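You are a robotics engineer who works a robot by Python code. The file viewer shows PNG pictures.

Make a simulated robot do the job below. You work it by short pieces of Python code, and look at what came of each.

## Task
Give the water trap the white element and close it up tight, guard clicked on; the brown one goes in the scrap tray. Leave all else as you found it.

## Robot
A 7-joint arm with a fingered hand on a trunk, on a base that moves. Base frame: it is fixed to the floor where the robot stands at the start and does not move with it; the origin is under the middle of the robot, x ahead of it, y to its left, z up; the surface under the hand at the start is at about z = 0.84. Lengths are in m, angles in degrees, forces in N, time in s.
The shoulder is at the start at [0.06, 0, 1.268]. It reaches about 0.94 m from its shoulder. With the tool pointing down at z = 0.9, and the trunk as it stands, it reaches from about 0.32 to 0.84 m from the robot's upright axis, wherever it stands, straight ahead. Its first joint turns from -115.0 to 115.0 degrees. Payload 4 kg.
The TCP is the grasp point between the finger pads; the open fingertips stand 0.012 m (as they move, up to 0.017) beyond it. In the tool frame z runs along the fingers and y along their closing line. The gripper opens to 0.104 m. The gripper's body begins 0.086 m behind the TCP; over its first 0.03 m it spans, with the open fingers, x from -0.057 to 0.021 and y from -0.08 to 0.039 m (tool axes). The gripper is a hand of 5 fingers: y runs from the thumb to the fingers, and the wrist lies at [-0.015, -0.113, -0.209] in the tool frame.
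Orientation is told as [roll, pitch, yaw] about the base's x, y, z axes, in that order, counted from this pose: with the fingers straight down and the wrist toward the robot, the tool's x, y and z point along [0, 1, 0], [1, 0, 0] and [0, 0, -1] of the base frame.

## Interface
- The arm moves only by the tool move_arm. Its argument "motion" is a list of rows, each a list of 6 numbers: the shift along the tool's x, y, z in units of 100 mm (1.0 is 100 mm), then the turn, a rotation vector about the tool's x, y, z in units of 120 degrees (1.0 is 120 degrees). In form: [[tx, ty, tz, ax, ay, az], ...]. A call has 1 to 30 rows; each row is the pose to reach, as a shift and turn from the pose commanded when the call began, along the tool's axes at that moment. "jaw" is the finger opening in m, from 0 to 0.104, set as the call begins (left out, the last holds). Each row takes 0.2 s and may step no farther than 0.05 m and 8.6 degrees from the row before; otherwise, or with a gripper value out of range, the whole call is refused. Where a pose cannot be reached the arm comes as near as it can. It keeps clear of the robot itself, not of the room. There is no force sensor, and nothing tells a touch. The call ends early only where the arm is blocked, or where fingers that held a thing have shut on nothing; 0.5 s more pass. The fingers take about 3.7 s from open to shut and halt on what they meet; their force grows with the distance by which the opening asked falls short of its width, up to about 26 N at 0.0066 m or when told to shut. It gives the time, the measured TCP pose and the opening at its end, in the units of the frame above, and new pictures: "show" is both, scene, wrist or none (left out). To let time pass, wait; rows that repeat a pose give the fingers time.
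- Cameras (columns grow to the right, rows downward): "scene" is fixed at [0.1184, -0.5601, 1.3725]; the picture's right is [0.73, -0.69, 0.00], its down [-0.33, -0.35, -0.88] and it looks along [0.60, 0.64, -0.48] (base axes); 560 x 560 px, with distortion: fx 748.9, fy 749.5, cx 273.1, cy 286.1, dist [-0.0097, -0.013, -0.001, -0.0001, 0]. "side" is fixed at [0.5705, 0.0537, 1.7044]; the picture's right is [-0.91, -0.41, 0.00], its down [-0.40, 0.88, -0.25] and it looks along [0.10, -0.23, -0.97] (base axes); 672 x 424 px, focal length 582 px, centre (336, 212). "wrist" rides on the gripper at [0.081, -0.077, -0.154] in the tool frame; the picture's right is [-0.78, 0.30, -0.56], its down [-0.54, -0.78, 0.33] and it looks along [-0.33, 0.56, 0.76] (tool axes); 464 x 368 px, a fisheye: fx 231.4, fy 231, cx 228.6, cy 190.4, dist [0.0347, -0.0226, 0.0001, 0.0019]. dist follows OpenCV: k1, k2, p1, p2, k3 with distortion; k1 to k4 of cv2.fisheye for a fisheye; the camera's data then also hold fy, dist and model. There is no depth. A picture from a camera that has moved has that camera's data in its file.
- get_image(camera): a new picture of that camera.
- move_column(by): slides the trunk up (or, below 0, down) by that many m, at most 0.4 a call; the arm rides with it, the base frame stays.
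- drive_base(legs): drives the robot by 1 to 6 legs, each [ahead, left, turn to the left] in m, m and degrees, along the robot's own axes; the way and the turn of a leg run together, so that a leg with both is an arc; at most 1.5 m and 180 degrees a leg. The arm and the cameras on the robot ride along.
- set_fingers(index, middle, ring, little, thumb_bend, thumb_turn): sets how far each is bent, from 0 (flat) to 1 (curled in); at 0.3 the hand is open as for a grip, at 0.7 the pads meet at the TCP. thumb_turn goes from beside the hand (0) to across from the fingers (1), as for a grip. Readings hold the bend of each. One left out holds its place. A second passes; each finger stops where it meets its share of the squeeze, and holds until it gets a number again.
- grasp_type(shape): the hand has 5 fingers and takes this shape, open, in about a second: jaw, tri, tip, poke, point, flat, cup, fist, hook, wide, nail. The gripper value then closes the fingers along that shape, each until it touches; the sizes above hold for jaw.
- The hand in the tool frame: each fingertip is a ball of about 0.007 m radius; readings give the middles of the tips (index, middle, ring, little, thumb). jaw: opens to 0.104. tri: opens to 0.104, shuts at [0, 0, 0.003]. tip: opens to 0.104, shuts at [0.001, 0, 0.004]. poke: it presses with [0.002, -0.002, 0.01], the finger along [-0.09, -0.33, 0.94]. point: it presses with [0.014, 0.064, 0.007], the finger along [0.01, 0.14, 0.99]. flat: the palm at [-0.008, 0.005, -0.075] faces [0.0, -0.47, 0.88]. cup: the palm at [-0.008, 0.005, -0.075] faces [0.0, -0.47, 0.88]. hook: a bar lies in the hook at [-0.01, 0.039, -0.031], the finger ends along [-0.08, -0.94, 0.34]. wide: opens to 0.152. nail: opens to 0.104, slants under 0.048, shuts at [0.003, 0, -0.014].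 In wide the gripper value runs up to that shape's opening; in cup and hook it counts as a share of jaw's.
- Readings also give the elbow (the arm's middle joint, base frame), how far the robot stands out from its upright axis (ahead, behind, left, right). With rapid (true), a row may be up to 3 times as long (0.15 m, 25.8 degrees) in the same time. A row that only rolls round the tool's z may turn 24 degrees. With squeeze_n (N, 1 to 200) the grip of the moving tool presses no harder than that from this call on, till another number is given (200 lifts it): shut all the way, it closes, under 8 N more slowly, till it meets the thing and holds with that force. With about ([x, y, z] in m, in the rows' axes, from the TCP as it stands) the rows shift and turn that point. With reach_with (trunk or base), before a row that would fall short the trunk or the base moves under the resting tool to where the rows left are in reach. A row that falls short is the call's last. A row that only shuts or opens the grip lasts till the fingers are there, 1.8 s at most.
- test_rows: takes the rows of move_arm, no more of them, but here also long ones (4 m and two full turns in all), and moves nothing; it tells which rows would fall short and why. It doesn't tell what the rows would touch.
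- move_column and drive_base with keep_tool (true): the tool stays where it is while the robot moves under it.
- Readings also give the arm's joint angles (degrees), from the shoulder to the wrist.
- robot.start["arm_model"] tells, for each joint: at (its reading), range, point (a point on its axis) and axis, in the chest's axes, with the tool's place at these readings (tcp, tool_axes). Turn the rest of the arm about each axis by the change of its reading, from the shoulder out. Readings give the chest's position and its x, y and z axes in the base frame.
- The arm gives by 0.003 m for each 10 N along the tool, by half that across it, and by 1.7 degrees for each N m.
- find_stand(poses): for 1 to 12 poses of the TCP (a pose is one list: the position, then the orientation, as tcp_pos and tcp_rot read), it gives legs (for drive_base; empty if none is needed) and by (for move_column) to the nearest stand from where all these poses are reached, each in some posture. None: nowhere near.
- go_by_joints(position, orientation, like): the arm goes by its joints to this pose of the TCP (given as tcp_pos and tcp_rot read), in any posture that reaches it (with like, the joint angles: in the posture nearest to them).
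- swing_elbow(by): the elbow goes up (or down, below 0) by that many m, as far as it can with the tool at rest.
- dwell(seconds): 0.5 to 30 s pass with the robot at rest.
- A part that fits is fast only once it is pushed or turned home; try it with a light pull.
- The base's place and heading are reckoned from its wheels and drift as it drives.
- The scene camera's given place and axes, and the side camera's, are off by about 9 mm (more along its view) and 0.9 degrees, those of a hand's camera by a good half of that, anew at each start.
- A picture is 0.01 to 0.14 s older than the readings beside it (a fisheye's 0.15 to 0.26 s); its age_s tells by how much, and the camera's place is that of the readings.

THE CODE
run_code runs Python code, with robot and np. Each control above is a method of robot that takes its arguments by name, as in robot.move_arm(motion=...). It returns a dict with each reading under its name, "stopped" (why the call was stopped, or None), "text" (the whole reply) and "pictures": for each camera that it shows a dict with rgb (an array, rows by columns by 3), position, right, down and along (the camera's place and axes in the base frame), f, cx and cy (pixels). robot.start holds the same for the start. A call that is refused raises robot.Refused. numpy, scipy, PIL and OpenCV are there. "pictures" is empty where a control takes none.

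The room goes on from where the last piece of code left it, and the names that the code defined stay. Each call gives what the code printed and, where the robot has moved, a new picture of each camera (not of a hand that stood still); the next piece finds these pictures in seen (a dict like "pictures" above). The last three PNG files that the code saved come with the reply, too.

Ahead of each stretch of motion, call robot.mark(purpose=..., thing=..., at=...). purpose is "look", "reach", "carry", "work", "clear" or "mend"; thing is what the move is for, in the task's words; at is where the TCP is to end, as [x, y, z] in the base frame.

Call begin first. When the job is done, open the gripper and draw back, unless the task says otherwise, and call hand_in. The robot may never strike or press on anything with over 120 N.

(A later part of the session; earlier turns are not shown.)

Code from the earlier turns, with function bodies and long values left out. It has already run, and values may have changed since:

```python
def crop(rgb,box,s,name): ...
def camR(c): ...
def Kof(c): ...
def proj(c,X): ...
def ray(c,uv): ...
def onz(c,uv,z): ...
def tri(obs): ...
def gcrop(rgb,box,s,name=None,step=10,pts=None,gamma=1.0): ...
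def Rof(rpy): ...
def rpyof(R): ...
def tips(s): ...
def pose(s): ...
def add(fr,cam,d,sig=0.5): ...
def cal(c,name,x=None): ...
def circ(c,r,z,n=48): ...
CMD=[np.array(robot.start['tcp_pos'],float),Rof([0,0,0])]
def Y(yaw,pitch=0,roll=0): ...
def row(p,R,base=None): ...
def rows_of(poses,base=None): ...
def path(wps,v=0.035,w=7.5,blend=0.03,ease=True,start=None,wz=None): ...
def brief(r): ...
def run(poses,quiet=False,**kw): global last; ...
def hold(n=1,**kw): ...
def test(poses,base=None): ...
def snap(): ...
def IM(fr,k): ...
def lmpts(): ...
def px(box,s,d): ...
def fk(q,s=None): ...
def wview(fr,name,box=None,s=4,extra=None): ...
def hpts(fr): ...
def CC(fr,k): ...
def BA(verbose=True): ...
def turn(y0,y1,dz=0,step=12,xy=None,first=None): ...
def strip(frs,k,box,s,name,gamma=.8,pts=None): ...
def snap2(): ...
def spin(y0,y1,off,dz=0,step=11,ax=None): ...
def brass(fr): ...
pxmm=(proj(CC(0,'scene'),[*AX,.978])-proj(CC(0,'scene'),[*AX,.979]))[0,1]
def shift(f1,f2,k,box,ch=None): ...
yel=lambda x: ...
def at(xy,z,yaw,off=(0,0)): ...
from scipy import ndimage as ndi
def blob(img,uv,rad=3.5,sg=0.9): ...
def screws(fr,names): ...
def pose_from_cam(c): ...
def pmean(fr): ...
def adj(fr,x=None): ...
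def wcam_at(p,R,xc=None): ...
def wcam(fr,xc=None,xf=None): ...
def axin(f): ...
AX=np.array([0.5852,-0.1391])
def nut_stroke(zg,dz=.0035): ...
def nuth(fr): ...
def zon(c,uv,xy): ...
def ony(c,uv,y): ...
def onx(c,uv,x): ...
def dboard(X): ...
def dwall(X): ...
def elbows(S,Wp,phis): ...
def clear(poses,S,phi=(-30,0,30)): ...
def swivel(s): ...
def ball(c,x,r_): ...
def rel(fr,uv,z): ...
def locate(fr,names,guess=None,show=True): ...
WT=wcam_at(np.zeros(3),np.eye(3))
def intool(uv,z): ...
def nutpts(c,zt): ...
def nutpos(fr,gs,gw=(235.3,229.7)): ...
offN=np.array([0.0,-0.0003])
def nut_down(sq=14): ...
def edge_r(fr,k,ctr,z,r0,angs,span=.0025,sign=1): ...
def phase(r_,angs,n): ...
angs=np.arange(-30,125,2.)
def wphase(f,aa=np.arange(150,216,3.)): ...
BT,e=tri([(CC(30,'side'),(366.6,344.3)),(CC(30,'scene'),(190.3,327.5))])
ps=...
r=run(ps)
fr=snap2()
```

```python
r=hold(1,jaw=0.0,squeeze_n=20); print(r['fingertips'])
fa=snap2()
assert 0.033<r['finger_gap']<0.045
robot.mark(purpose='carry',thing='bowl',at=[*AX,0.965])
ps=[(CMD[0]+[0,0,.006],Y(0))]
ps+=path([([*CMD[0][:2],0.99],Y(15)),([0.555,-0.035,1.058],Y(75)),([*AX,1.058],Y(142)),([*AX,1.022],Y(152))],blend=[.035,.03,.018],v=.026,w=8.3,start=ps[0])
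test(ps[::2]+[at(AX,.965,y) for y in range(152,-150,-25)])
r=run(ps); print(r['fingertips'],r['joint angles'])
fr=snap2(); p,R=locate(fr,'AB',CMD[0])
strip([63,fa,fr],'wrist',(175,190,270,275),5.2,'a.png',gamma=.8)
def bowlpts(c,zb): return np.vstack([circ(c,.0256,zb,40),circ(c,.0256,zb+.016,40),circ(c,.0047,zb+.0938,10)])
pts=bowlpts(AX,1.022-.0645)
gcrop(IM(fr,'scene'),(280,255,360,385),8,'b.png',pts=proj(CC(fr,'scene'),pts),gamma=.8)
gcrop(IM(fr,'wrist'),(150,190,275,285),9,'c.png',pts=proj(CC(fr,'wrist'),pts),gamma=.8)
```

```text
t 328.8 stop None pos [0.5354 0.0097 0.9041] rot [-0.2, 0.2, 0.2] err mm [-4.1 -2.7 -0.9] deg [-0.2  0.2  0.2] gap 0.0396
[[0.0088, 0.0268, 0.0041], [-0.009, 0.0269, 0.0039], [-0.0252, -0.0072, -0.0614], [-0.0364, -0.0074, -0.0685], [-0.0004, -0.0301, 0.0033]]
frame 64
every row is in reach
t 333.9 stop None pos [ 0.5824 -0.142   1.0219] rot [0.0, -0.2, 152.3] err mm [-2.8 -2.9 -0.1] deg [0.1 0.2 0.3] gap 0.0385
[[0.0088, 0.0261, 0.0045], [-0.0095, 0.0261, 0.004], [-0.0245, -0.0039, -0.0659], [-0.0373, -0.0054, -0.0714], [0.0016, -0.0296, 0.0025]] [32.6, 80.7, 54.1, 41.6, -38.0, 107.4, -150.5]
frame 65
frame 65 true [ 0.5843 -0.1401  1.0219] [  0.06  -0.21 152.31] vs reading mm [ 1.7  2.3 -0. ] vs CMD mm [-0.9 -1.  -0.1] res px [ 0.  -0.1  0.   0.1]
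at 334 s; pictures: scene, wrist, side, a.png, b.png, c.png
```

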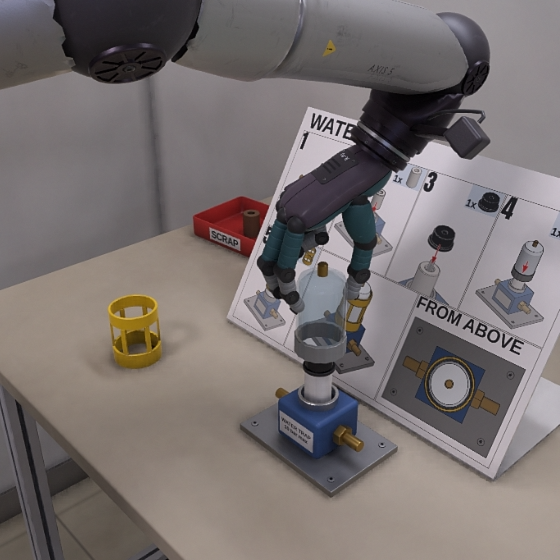

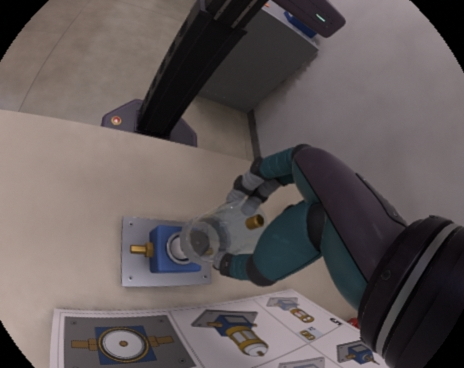

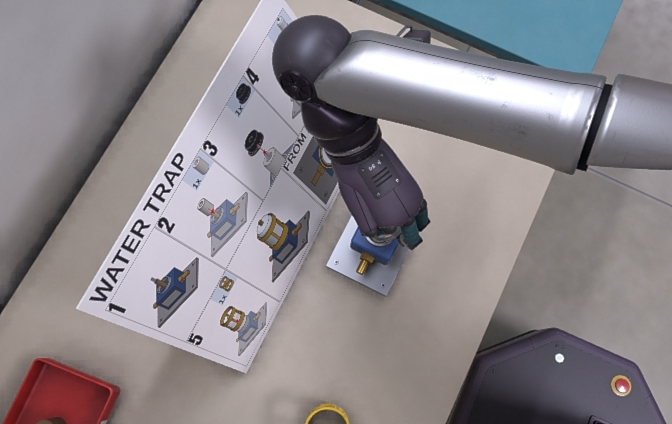

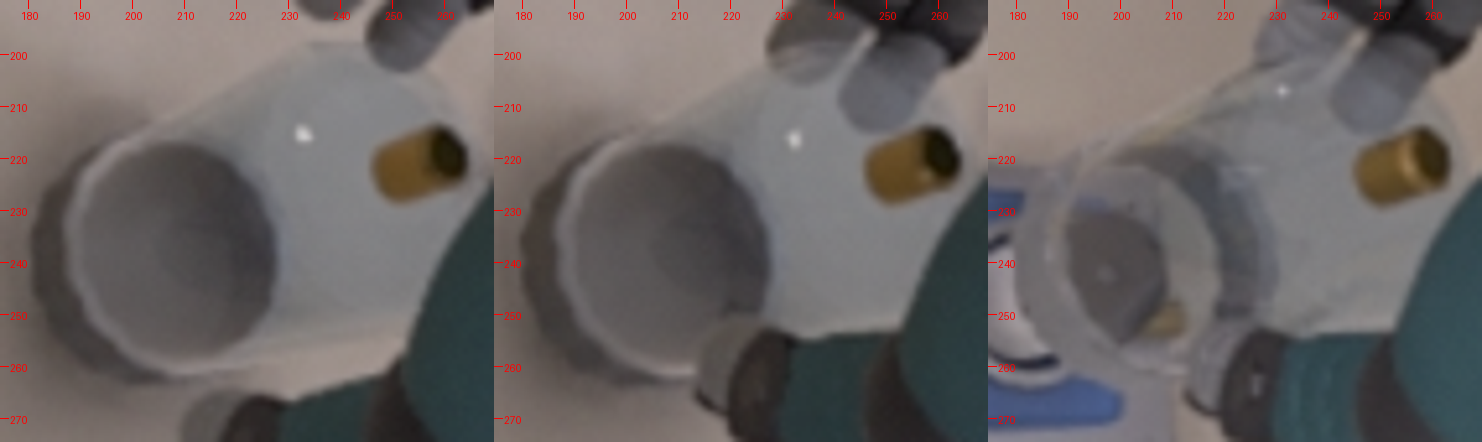

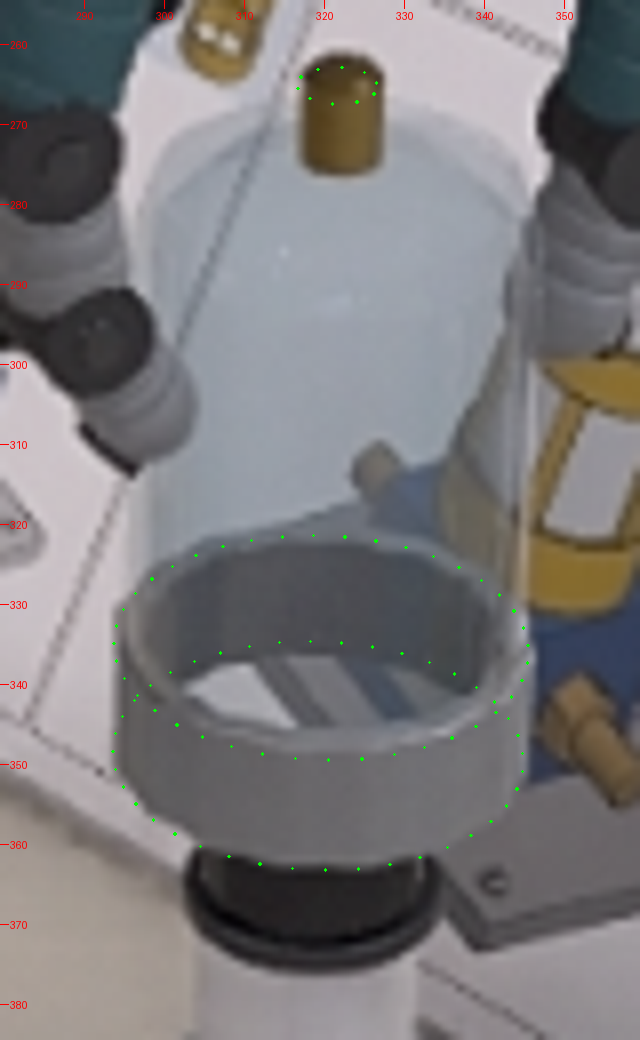

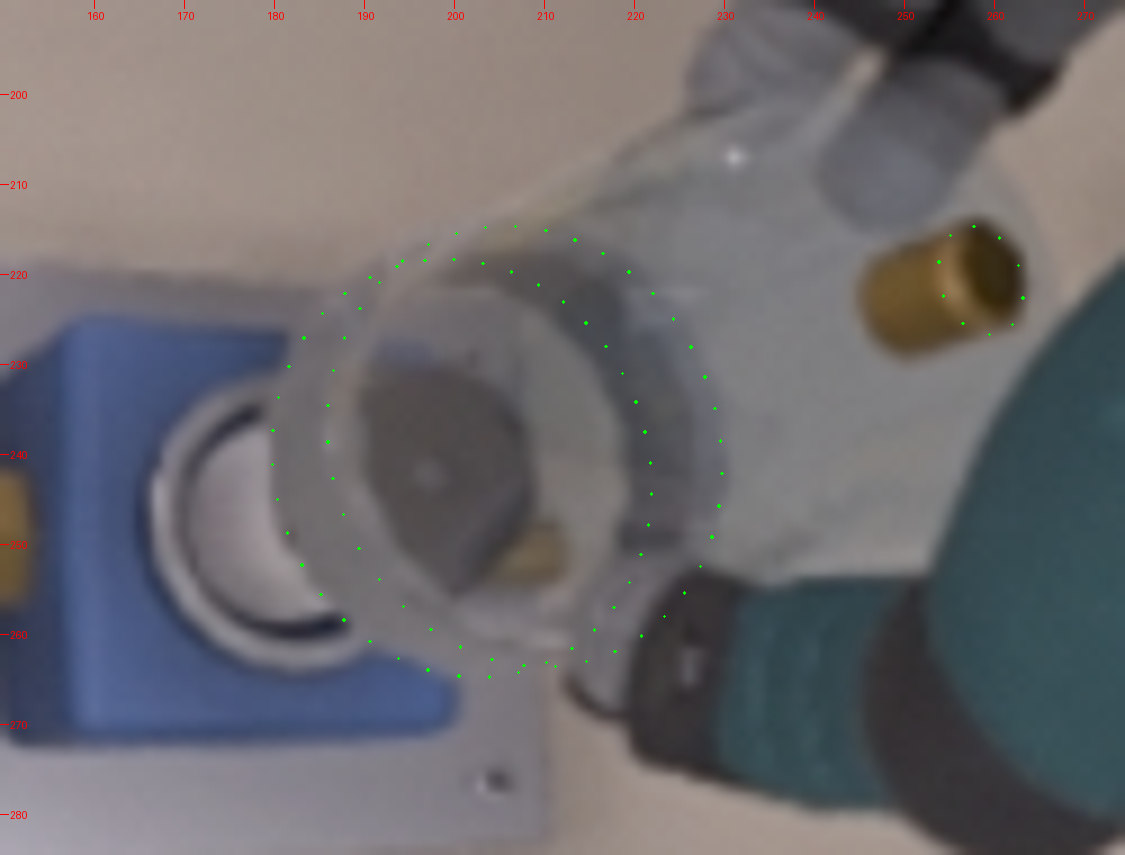

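```python
xy=CMD[0][:2]+[-.0003,.0003]
r=run(path([([*xy,0.972],Y(152))],v=.011)); print(r['joint angles'])
fr=snap2(); p,R=locate(fr,'AB',CMD[0])
pts=bowlpts(AX,.972-.064)
gcrop(IM(fr,'scene'),(280,295,360,425),8,'b.png',pts=proj(CC(fr,'scene'),pts),gamma=.8)
gcrop(IM(fr,'wrist'),(150,190,275,285),9,'c.png',pts=proj(CC(fr,'wrist'),pts),gamma=.8)
```

```text
t 336.1 stop None pos [ 0.582  -0.1416  0.9714] rot [0.2, 0.0, 152.3] err mm [-2.9 -2.8 -0.6] deg [-0.2  0.1  0.3] gap 0.0385
[31.9, 85.8, 54.2, 39.9, -41.1, 103.9, -151.4]
frame 66
frame 66 true [ 0.5851 -0.14    0.9715] [  0.22   0.08 152.3 ] vs reading mm [ 2.2  1.1 -0. ] vs CMD mm [ 0.2 -1.2 -0.5] res px [-0.  -0.1 -0.   0.1]
at 336 s; pictures: scene, wrist, side, b.png, c.png
```

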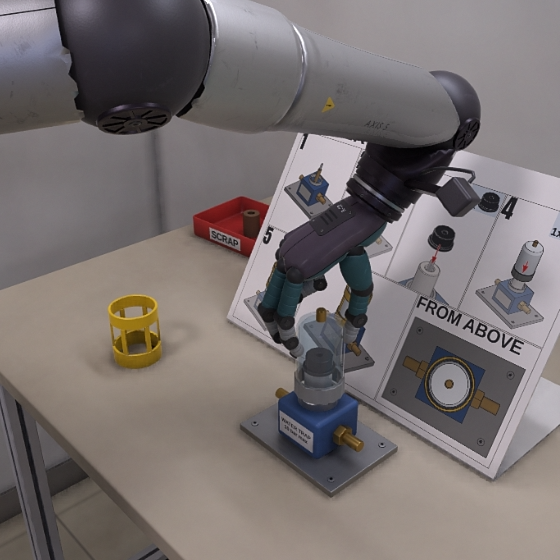

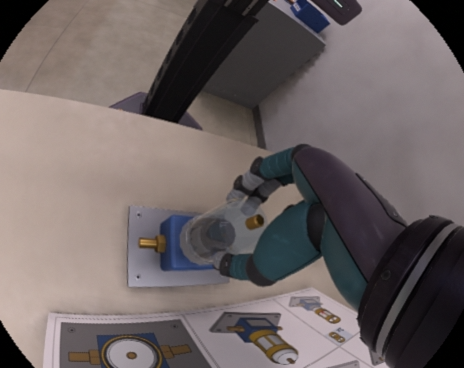

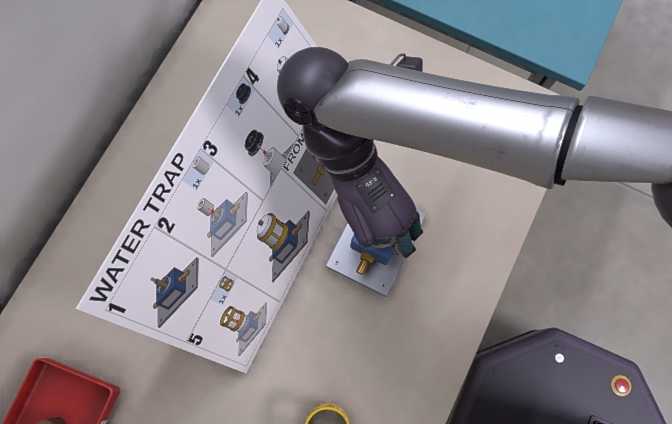

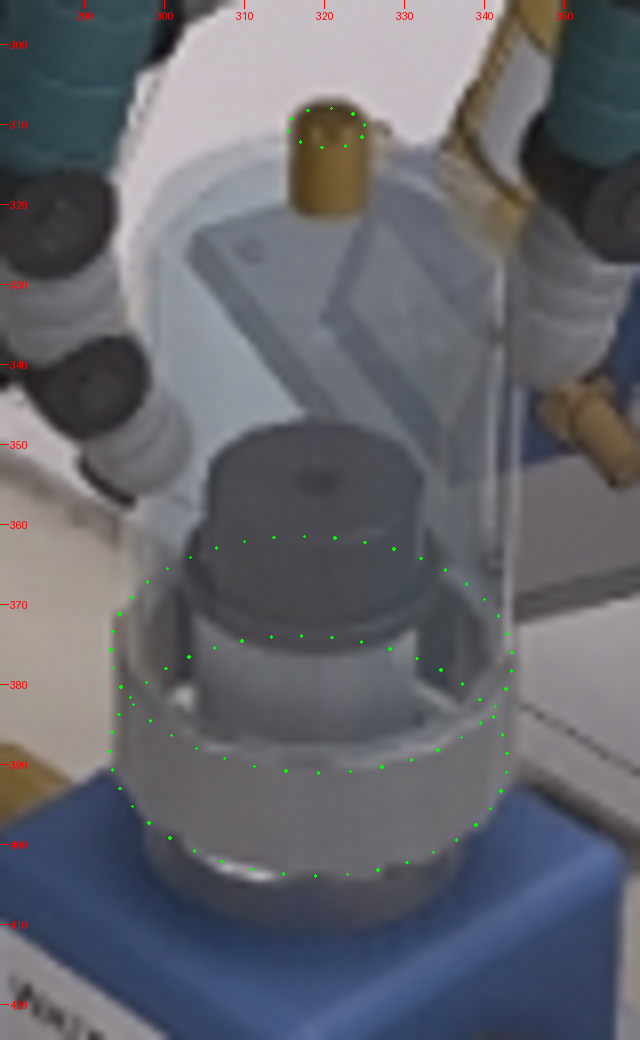

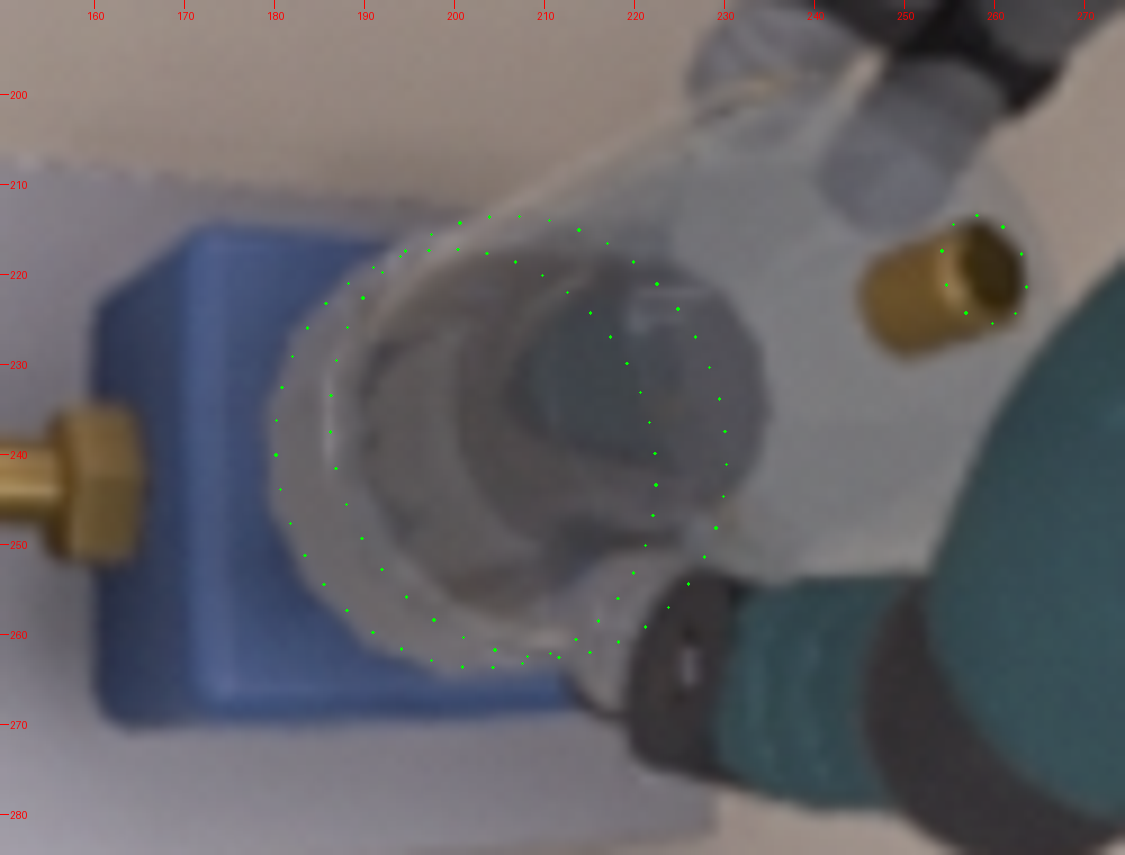

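```python
xy=CMD[0][:2]+[-.0006,.0003]
r=run([(np.array([*xy,z]),Y(152)) for z in (.9715,.9695,.9675,.9655,.964,.963)]); print(r['fingertips'])
fr=snap2(); p,R=locate(fr,'AB',CMD[0]); axin(fr); print('rise',(brass(4)-brass(fr))/pxmm)
strip([14,fr],'scene',(280,300,360,425),8,'a.png')
strip([66,fr],'wrist',(170,190,275,275),7,'b.png',gamma=.8)
```

```text
t 337.4 stop None pos [ 0.5827 -0.1409  0.9635] rot [0.2, 0.0, 152.3] err mm [-1.6 -2.4  0.5] deg [-0.2  0.1  0.3] gap 0.0381
[[0.0089, 0.0271, 0.0038], [-0.0095, 0.0261, 0.004], [-0.0245, -0.0039, -0.0659], [-0.0373, -0.0054, -0.0714], [0.0016, -0.0296, 0.0025]]
frame 67
frame 67 true [ 0.584  -0.138   0.9631] [  0.26   0.07 152.35] vs reading mm [1.  3.1 0.1] vs CMD mm [-0.3  0.5  0.1] res px [ 0.1  0.2 -0.  -0.2]
67 152 axis in tool [ 0.3 -1.5] true [ 0.584  -0.138   0.9631] [  0.26   0.07 152.35] read [ 0.583 -0.141  0.963]
rise 3.9645945064317893
at 337 s; pictures: scene, wrist, side, a.png, b.png
```

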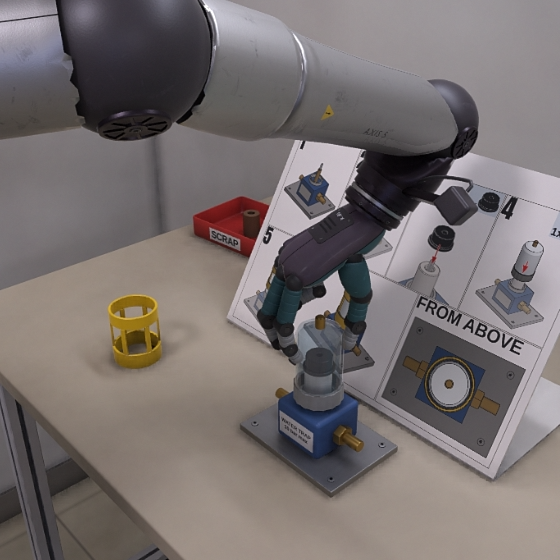

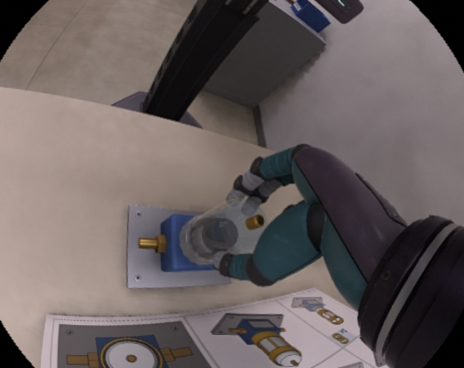

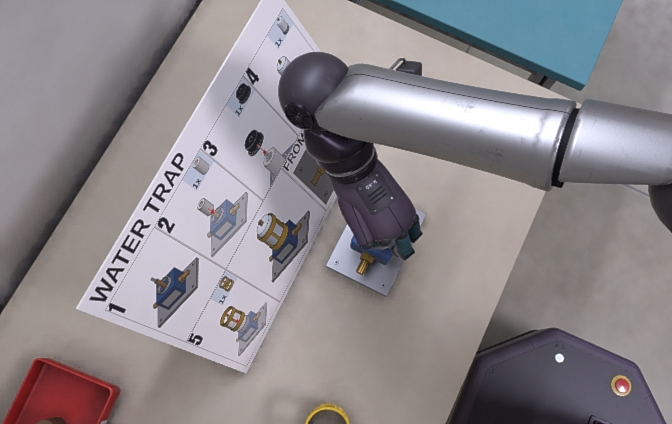

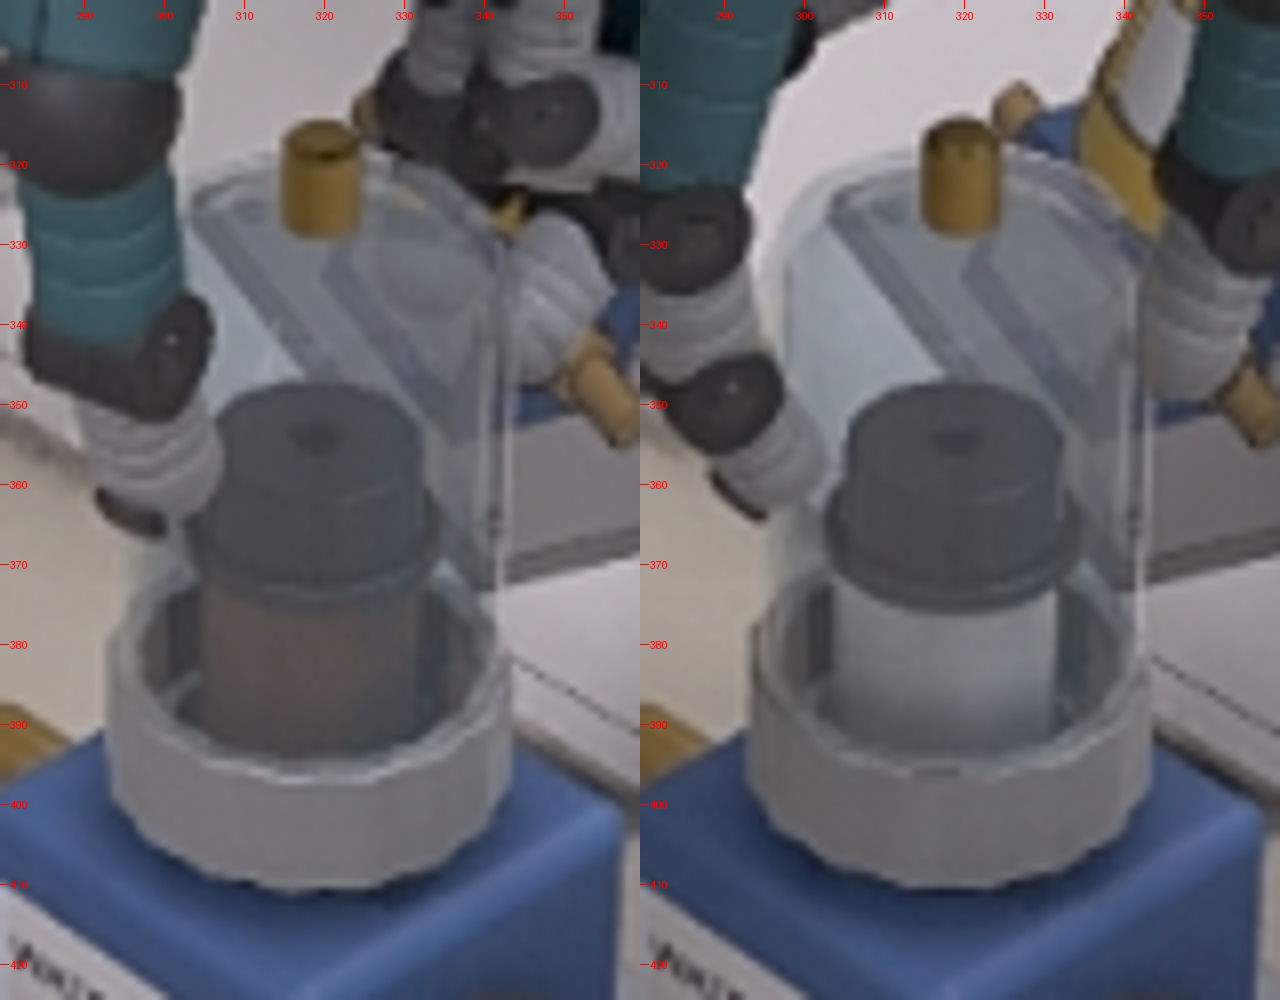

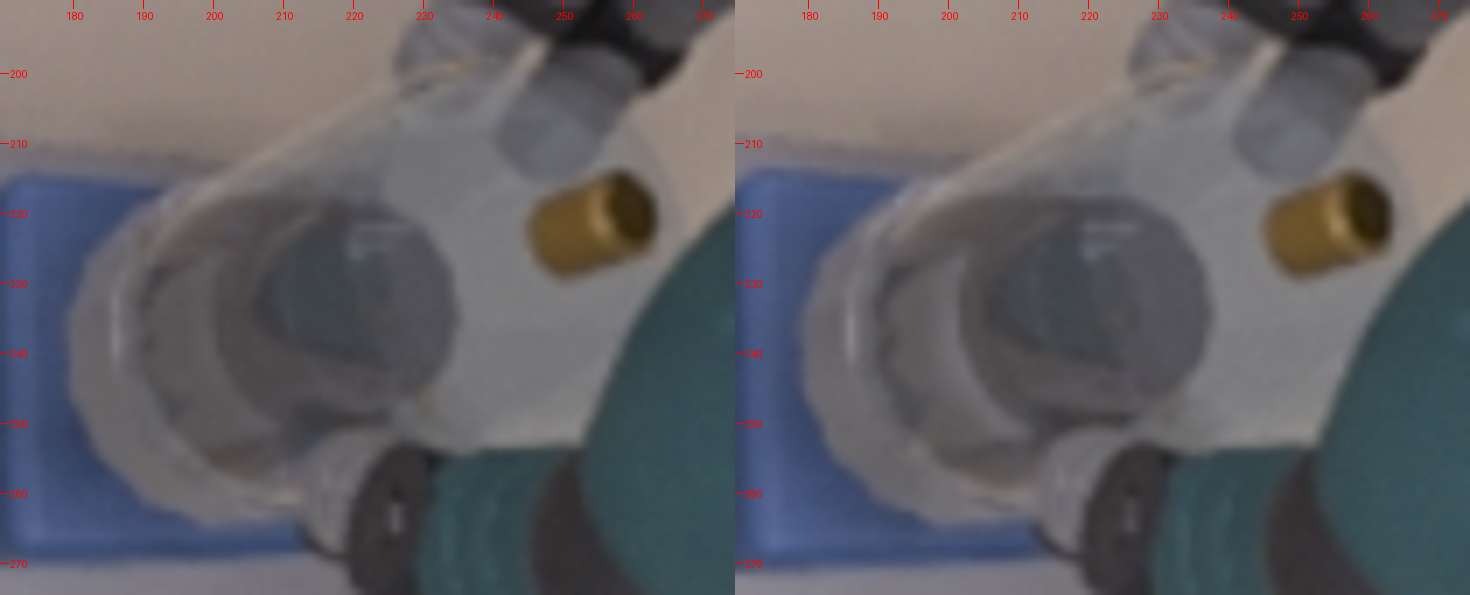

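```python
offc=(Y(152).T@np.r_[AX-CMD[0][:2],0])[:2]; print(offc)
robot.mark(purpose='work',thing='bowl',at=[*AX,0.961])
ps=spin(152,-145,offc,dz=-.0012,step=10.7); ps=[(CMD[0]-[0,0,.001],Y(152))]+[(p-[0,0,.001],R) for p,R in ps]
print(len(ps)); tr=robot.test_rows(motion=rows_of(ps))['text']; print(tr[:100]); assert tr.startswith('every')
r=run(ps); print(r['joint angles'],r['fingertips'])
fa=snap2()
offB=np.array([0,-.0002])
robot.mark(purpose='reach',thing='bowl',at=[*AX,0.9615])
run([at(AX,.9615,-145,offB)]*3,jaw=0.062)
r=run(spin(-145,152,offB,step=15)); print(r['joint angles'])
fr=snap2(); print('rise',(brass(4)-brass(fr))/pxmm)
strip([67,fr],'scene',(280,300,360,425),8,'a.png')
strip([67,fa],'wrist',(170,190,275,275),7,'b.png',gamma=.8)
```

```text
[ 0.0001 -0.0011]
30
every row is in reach
fingertips at the last pose, as now bent (base frame): [[0.566, -0.165, 0.957]
t 344.0 stop None pos [ 0.583  -0.1417  0.9612] rot [0.4, -0.5, -144.6] err mm [-1.3 -2.1  0.4] deg [-0.6  0.2  0.4] gap 0.0386
[-22.5, 93.7, -78.1, 57.0, 51.7, 92.1, 113.6] [[0.0105, 0.0259, 0.004], [-0.0095, 0.0261, 0.004], [-0.0245, -0.0039, -0.0659], [-0.0373, -0.0054, -0.0714], [0.0016, -0.0296, 0.0025]]
frame 68
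t 346.1 stop None pos [ 0.583  -0.1429  0.9606] rot [0.3, -0.4, -144.5] err mm [-2.  -3.7 -0.9] deg [-0.5  0.2  0.5] gap 0.0616
t 351.9 stop None pos [ 0.5833 -0.1407  0.9618] rot [0.3, -0.1, 152.5] err mm [-1.7 -1.7  0.3] deg [-0.2  0.2  0.5] gap 0.0616
[31.1, 86.3, 51.9, 38.9, -39.6, 103.3, -152.5]
frame 69
rise 2.736154894717258
at 352 s; pictures: scene, wrist, side, a.png, b.png
```

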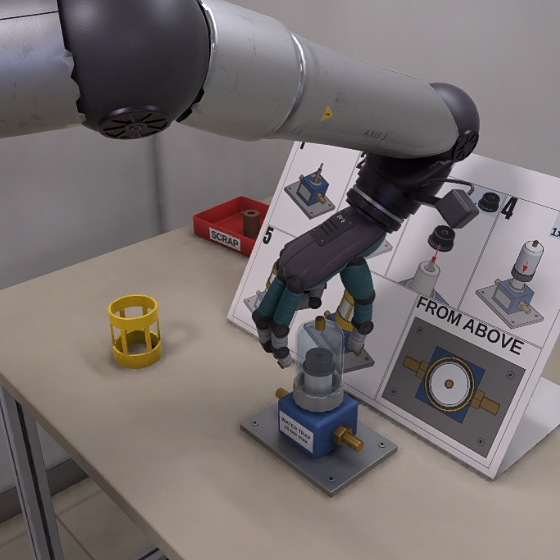

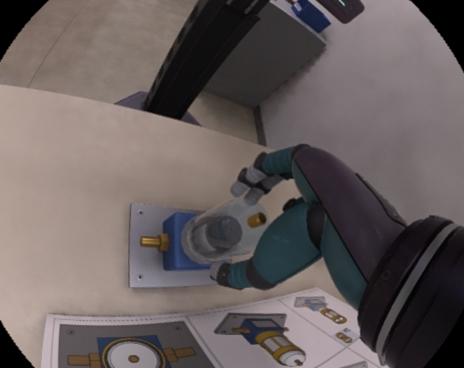

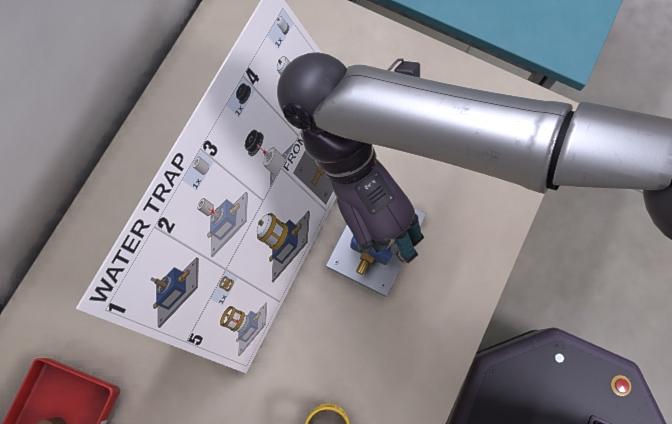

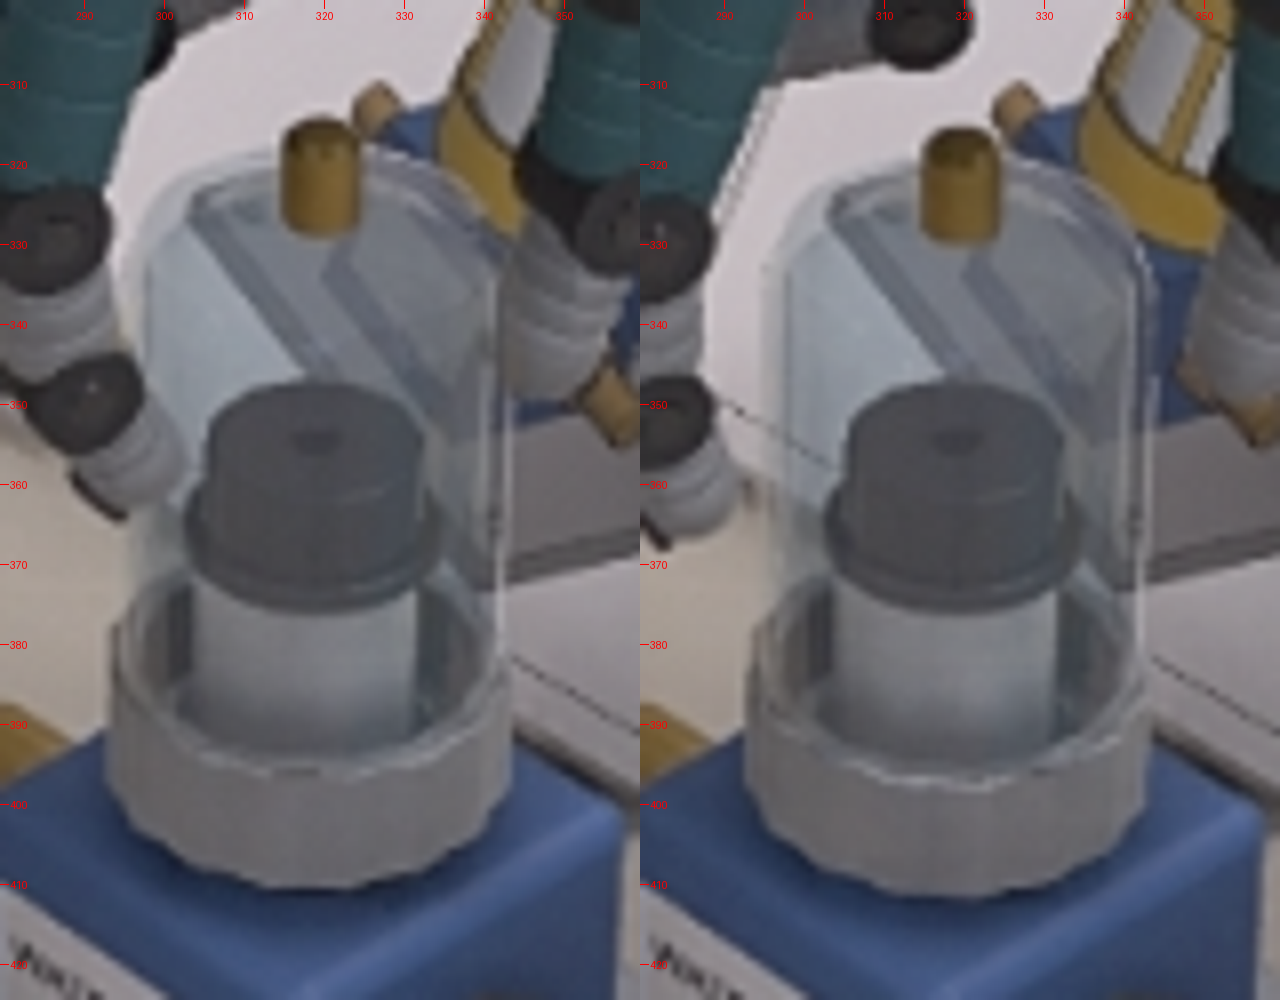

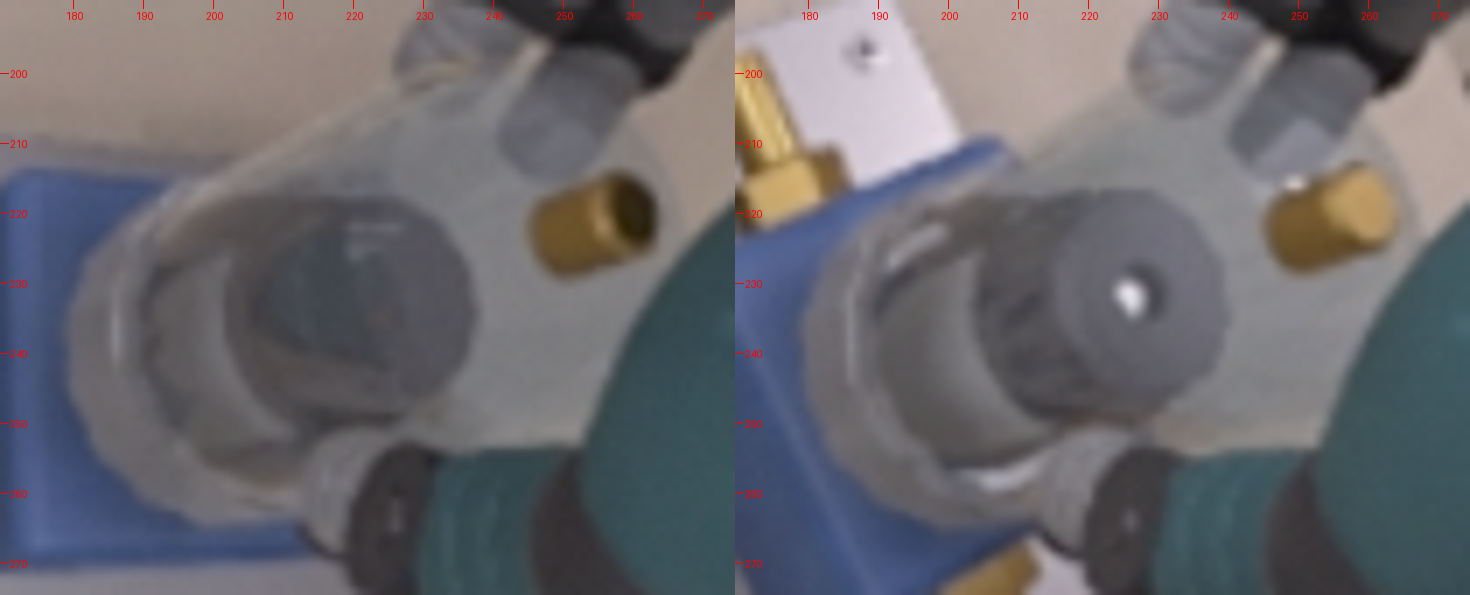

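```python
robot.mark(purpose="work",thing="water trap bowl",at=[float(AX[0]),float(AX[1]),0.9603])
hold(1,jaw=0.0)
run(spin(152,-145,offB,dz=-.0012,step=10.7))
f=snap2(); print(f,(brass(4)-brass(f))/pxmm)
strip([4,69,f],'scene',(280,300,360,425),5,'a.png')
```

```text
t 353.6 stop None pos [ 0.5833 -0.1407  0.9619] rot [0.3, 0.0, 152.5] err mm [-1.7 -1.7  0.4] deg [-0.3  0.1  0.5] gap 0.0391
t 360.1 stop None pos [ 0.5828 -0.1401  0.9596] rot [0.2, -0.5, -144.8] err mm [-2.2 -0.9 -0.7] deg [-0.5  0.3  0.2] gap 0.0378
frame 70
70 -7.18895842424776
at 360 s; pictures: scene, wrist, side, a.png
```

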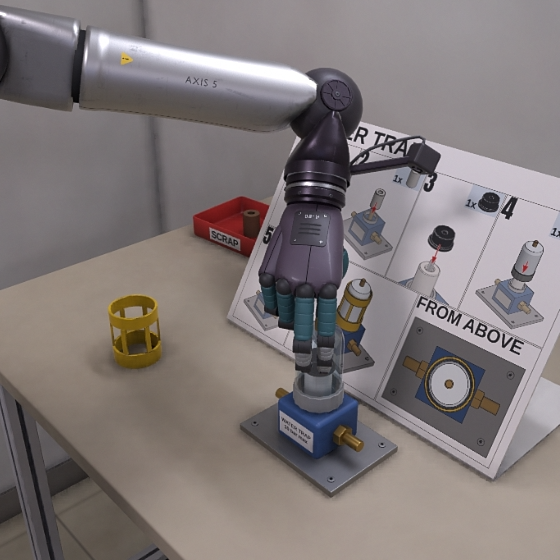

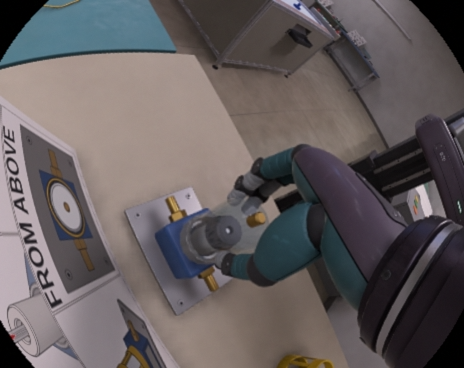

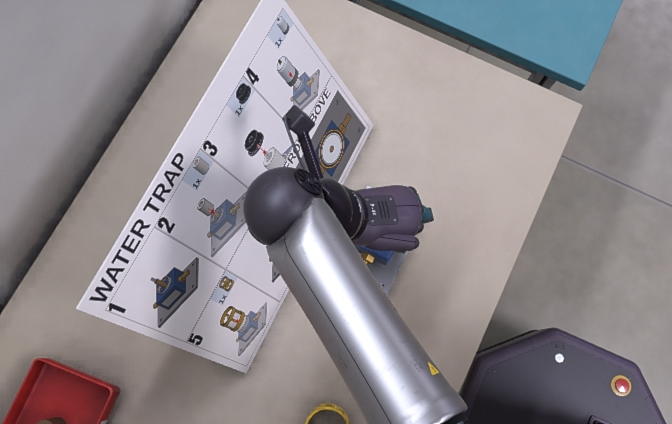

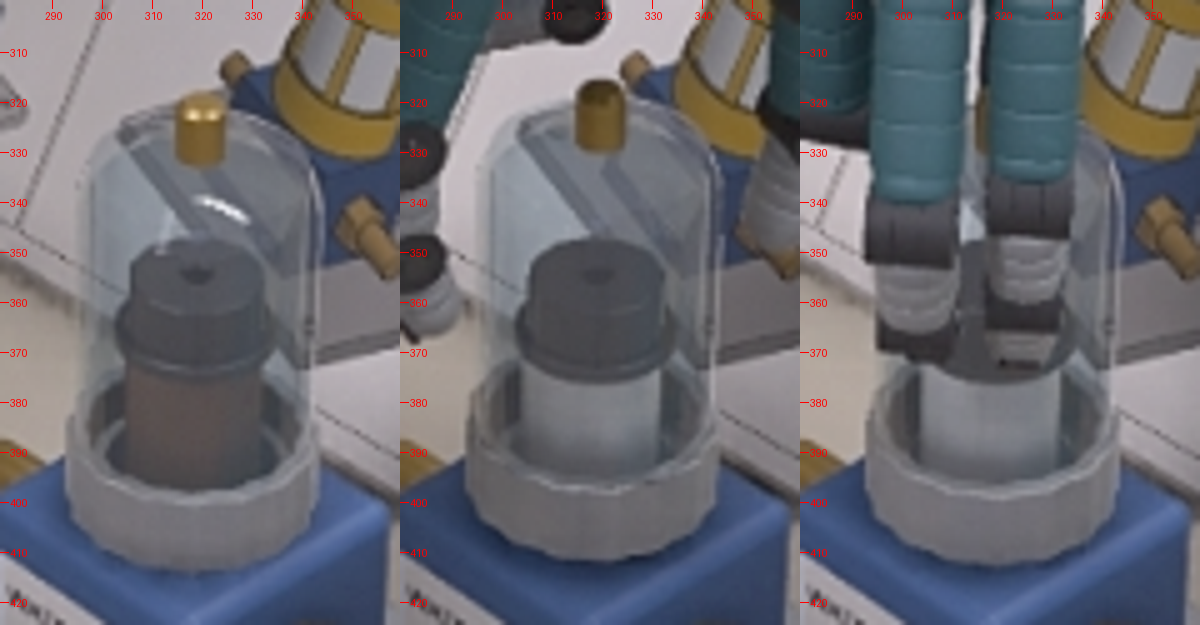

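```python
z=CMD[0][2]
run([at(AX,z,-145,offB)]*3,jaw=0.062)
run(spin(-145,152,offB,step=15))
f=snap2(); h=(brass(4)-brass(f))/pxmm; print(f,h)
strip([4,69,f],'scene',(280,300,360,425),5,'a.png')
```

```text
t 362.4 stop None pos [ 0.5843 -0.1415  0.9592] rot [0.2, -0.2, -145.0] err mm [-0.7 -2.3 -1.1] deg [-0.3  0.   0. ] gap 0.0626
t 368.3 stop None pos [ 0.5824 -0.1403  0.9608] rot [0.3, -0.1, 152.4] err mm [-2.6 -1.3  0.5] deg [-0.2  0.2  0.4] gap 0.0625
frame 71
71 1.721022878581872
at 368 s; pictures: scene, wrist, side, a.png
```

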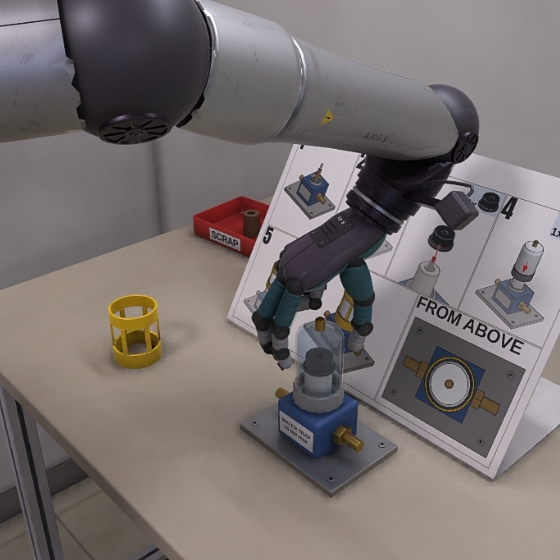

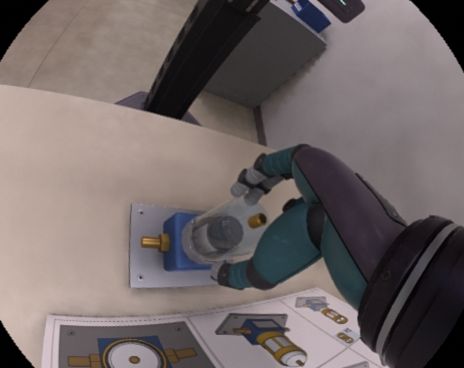

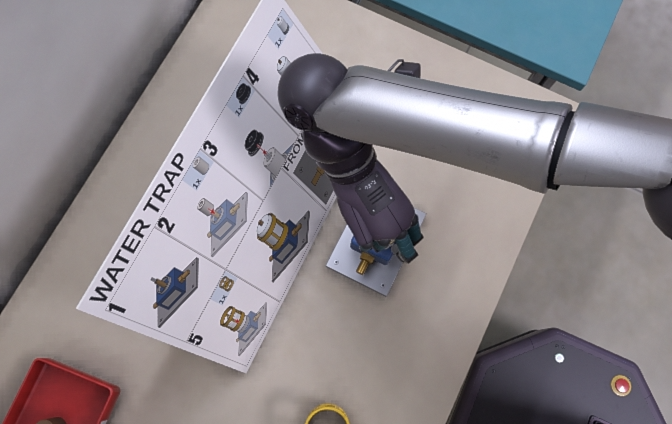

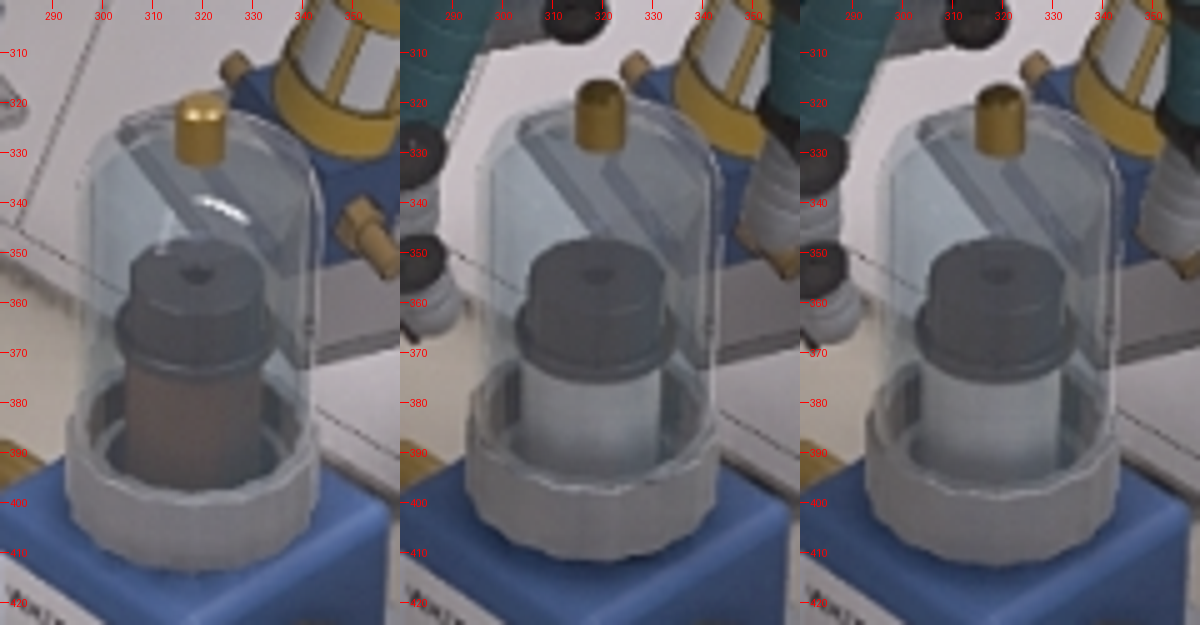

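```python
robot.mark(purpose="work",thing="water trap bowl",at=[float(AX[0]),float(AX[1]),0.9591])
hold(1,jaw=0.0)
r=run(spin(152,-145,offB,dz=-.0012,step=10.7))
f=snap2()
print(r['tcp_rot'])
if r['tcp_rot'][2]<-144.3:
    z=CMD[0][2]
    run([at(AX,z,-145,offB)]*3,jaw=0.062)
    run(spin(-145,152,offB,step=15))
    f=snap2(); h=(brass(4)-brass(f))/pxmm; print(f,h)
strip([4,71,f],'scene',(280,300,360,425),5,'a.png')
```

```text
t 370.2 stop None pos [ 0.5821 -0.1401  0.9604] rot [0.3, -0.1, 152.5] err mm [-2.9 -1.1  0.1] deg [-0.2  0.2  0.5] gap 0.0397
t 376.9 stop None pos [ 0.5823 -0.1418  0.9582] rot [0.2, -0.5, -144.7] err mm [-2.7 -2.6 -0.9] deg [-0.5  0.3  0.3] gap 0.0387
frame 72
[0.2, -0.5, -144.7]
t 379.4 stop None pos [ 0.5834 -0.1411  0.9582] rot [0.1, -0.3, -144.5] err mm [-1.6 -1.9 -0.9] deg [-0.3  0.2  0.5] gap 0.0631
t 384.7 stop None pos [ 0.5847 -0.1426  0.9592] rot [0.2, -0.2, 152.2] err mm [-0.3 -3.6  0.1] deg [-0.1  0.3  0.2] gap 0.0627
frame 73
73 0.3102258390721142
at 385 s; pictures: scene, wrist, side, a.png
```

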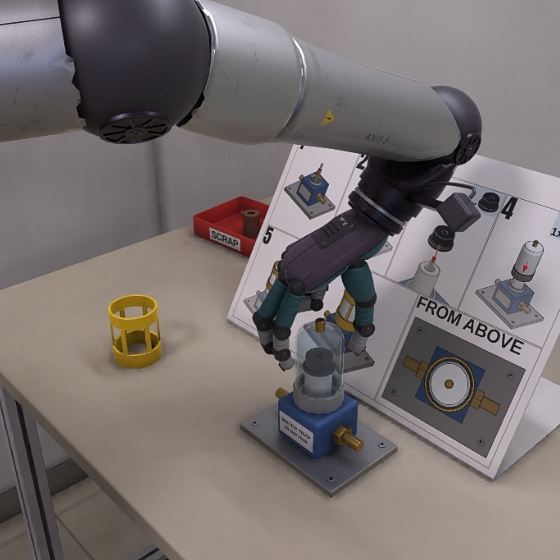

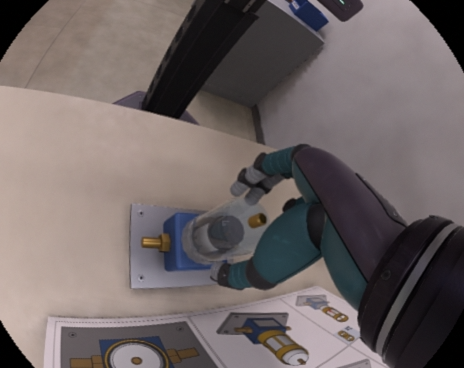

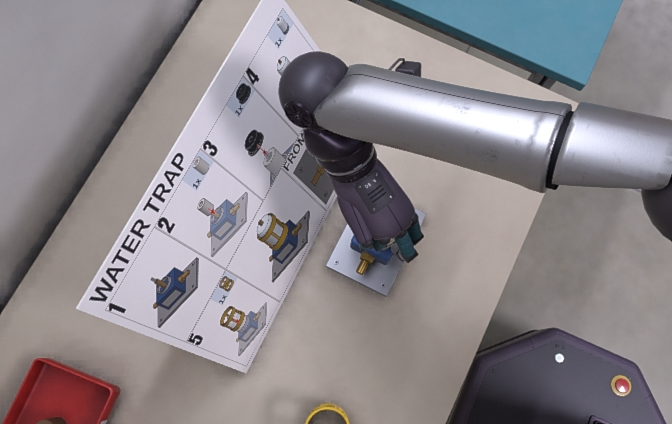

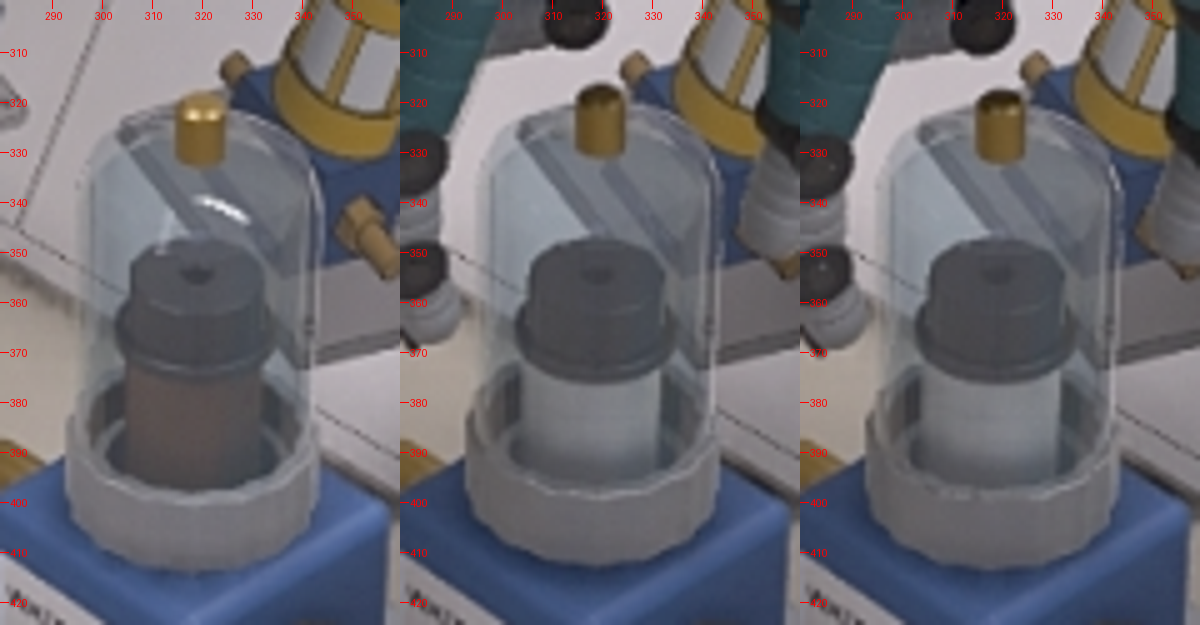

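```python
robot.mark(purpose="work",thing="water trap bowl",at=[float(AX[0]),float(AX[1]),0.9582])
r=hold(1,jaw=0.0,squeeze_n=200)
r=run(spin(152,-30,offB,dz=-.00075,step=10))
f=snap2()
print(r['text'])
strip([4,73,f],'scene',(280,300,360,425),5,'a.png')
```

```text
t 387.3 stop None pos [ 0.5844 -0.142   0.9582] rot [0.2, -0.2, 152.2] err mm [-0.6 -3.  -0.9] deg [-0.1  0.3  0.2] gap 0.0378
t 392.0 stop None pos [ 0.5833 -0.14    0.9588] rot [-0.3, 0.2, -29.4] err mm [-2.1 -0.8  0.4] deg [-0.2  0.3  0.6] gap 0.0365
frame 74
time: 392.0
tcp_pos: [0.5833, -0.14, 0.9588]
tcp_rot: [-0.3, 0.2, -29.4]
finger_gap: 0.0365
shape: tri
bend: [0.55, 0.54, 1.0, 1.0, 0.58, 1.0]
fingertips: [[0.0096, 0.0261, 0.0042], [-0.0083, 0.0274, 0.0034], [-0.0253, -0.0042, -0.0664], [-0.0366, -0.0054, -0.0706], [-0.0013, -0.029, 0.003]]
joint angles: [8.6, 52.0, -5.2, 102.4, 38.4, -12.0, -20.9]
elbow: [0.3318, -0.0437, 1.4848]
joints allow a turn about the tool's z of: [10.0, -210.0]
trunk travel left (down, up): [-0.848, 0.142]
robot x, y, heading: [-0.0051, -0.0052, 0.2]
stands out: [0.64, 0.276, 0.276, 0.276]
chest position: [0.0014, -0.0049, 1.2685]
chest axes: [[1.0, 0.0049, -0.0021], [-0.0049, 1.0, -0.0005], [0.0021, 0.0005, 1.0]]
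at 392 s; pictures: scene, wrist, side, a.png
```

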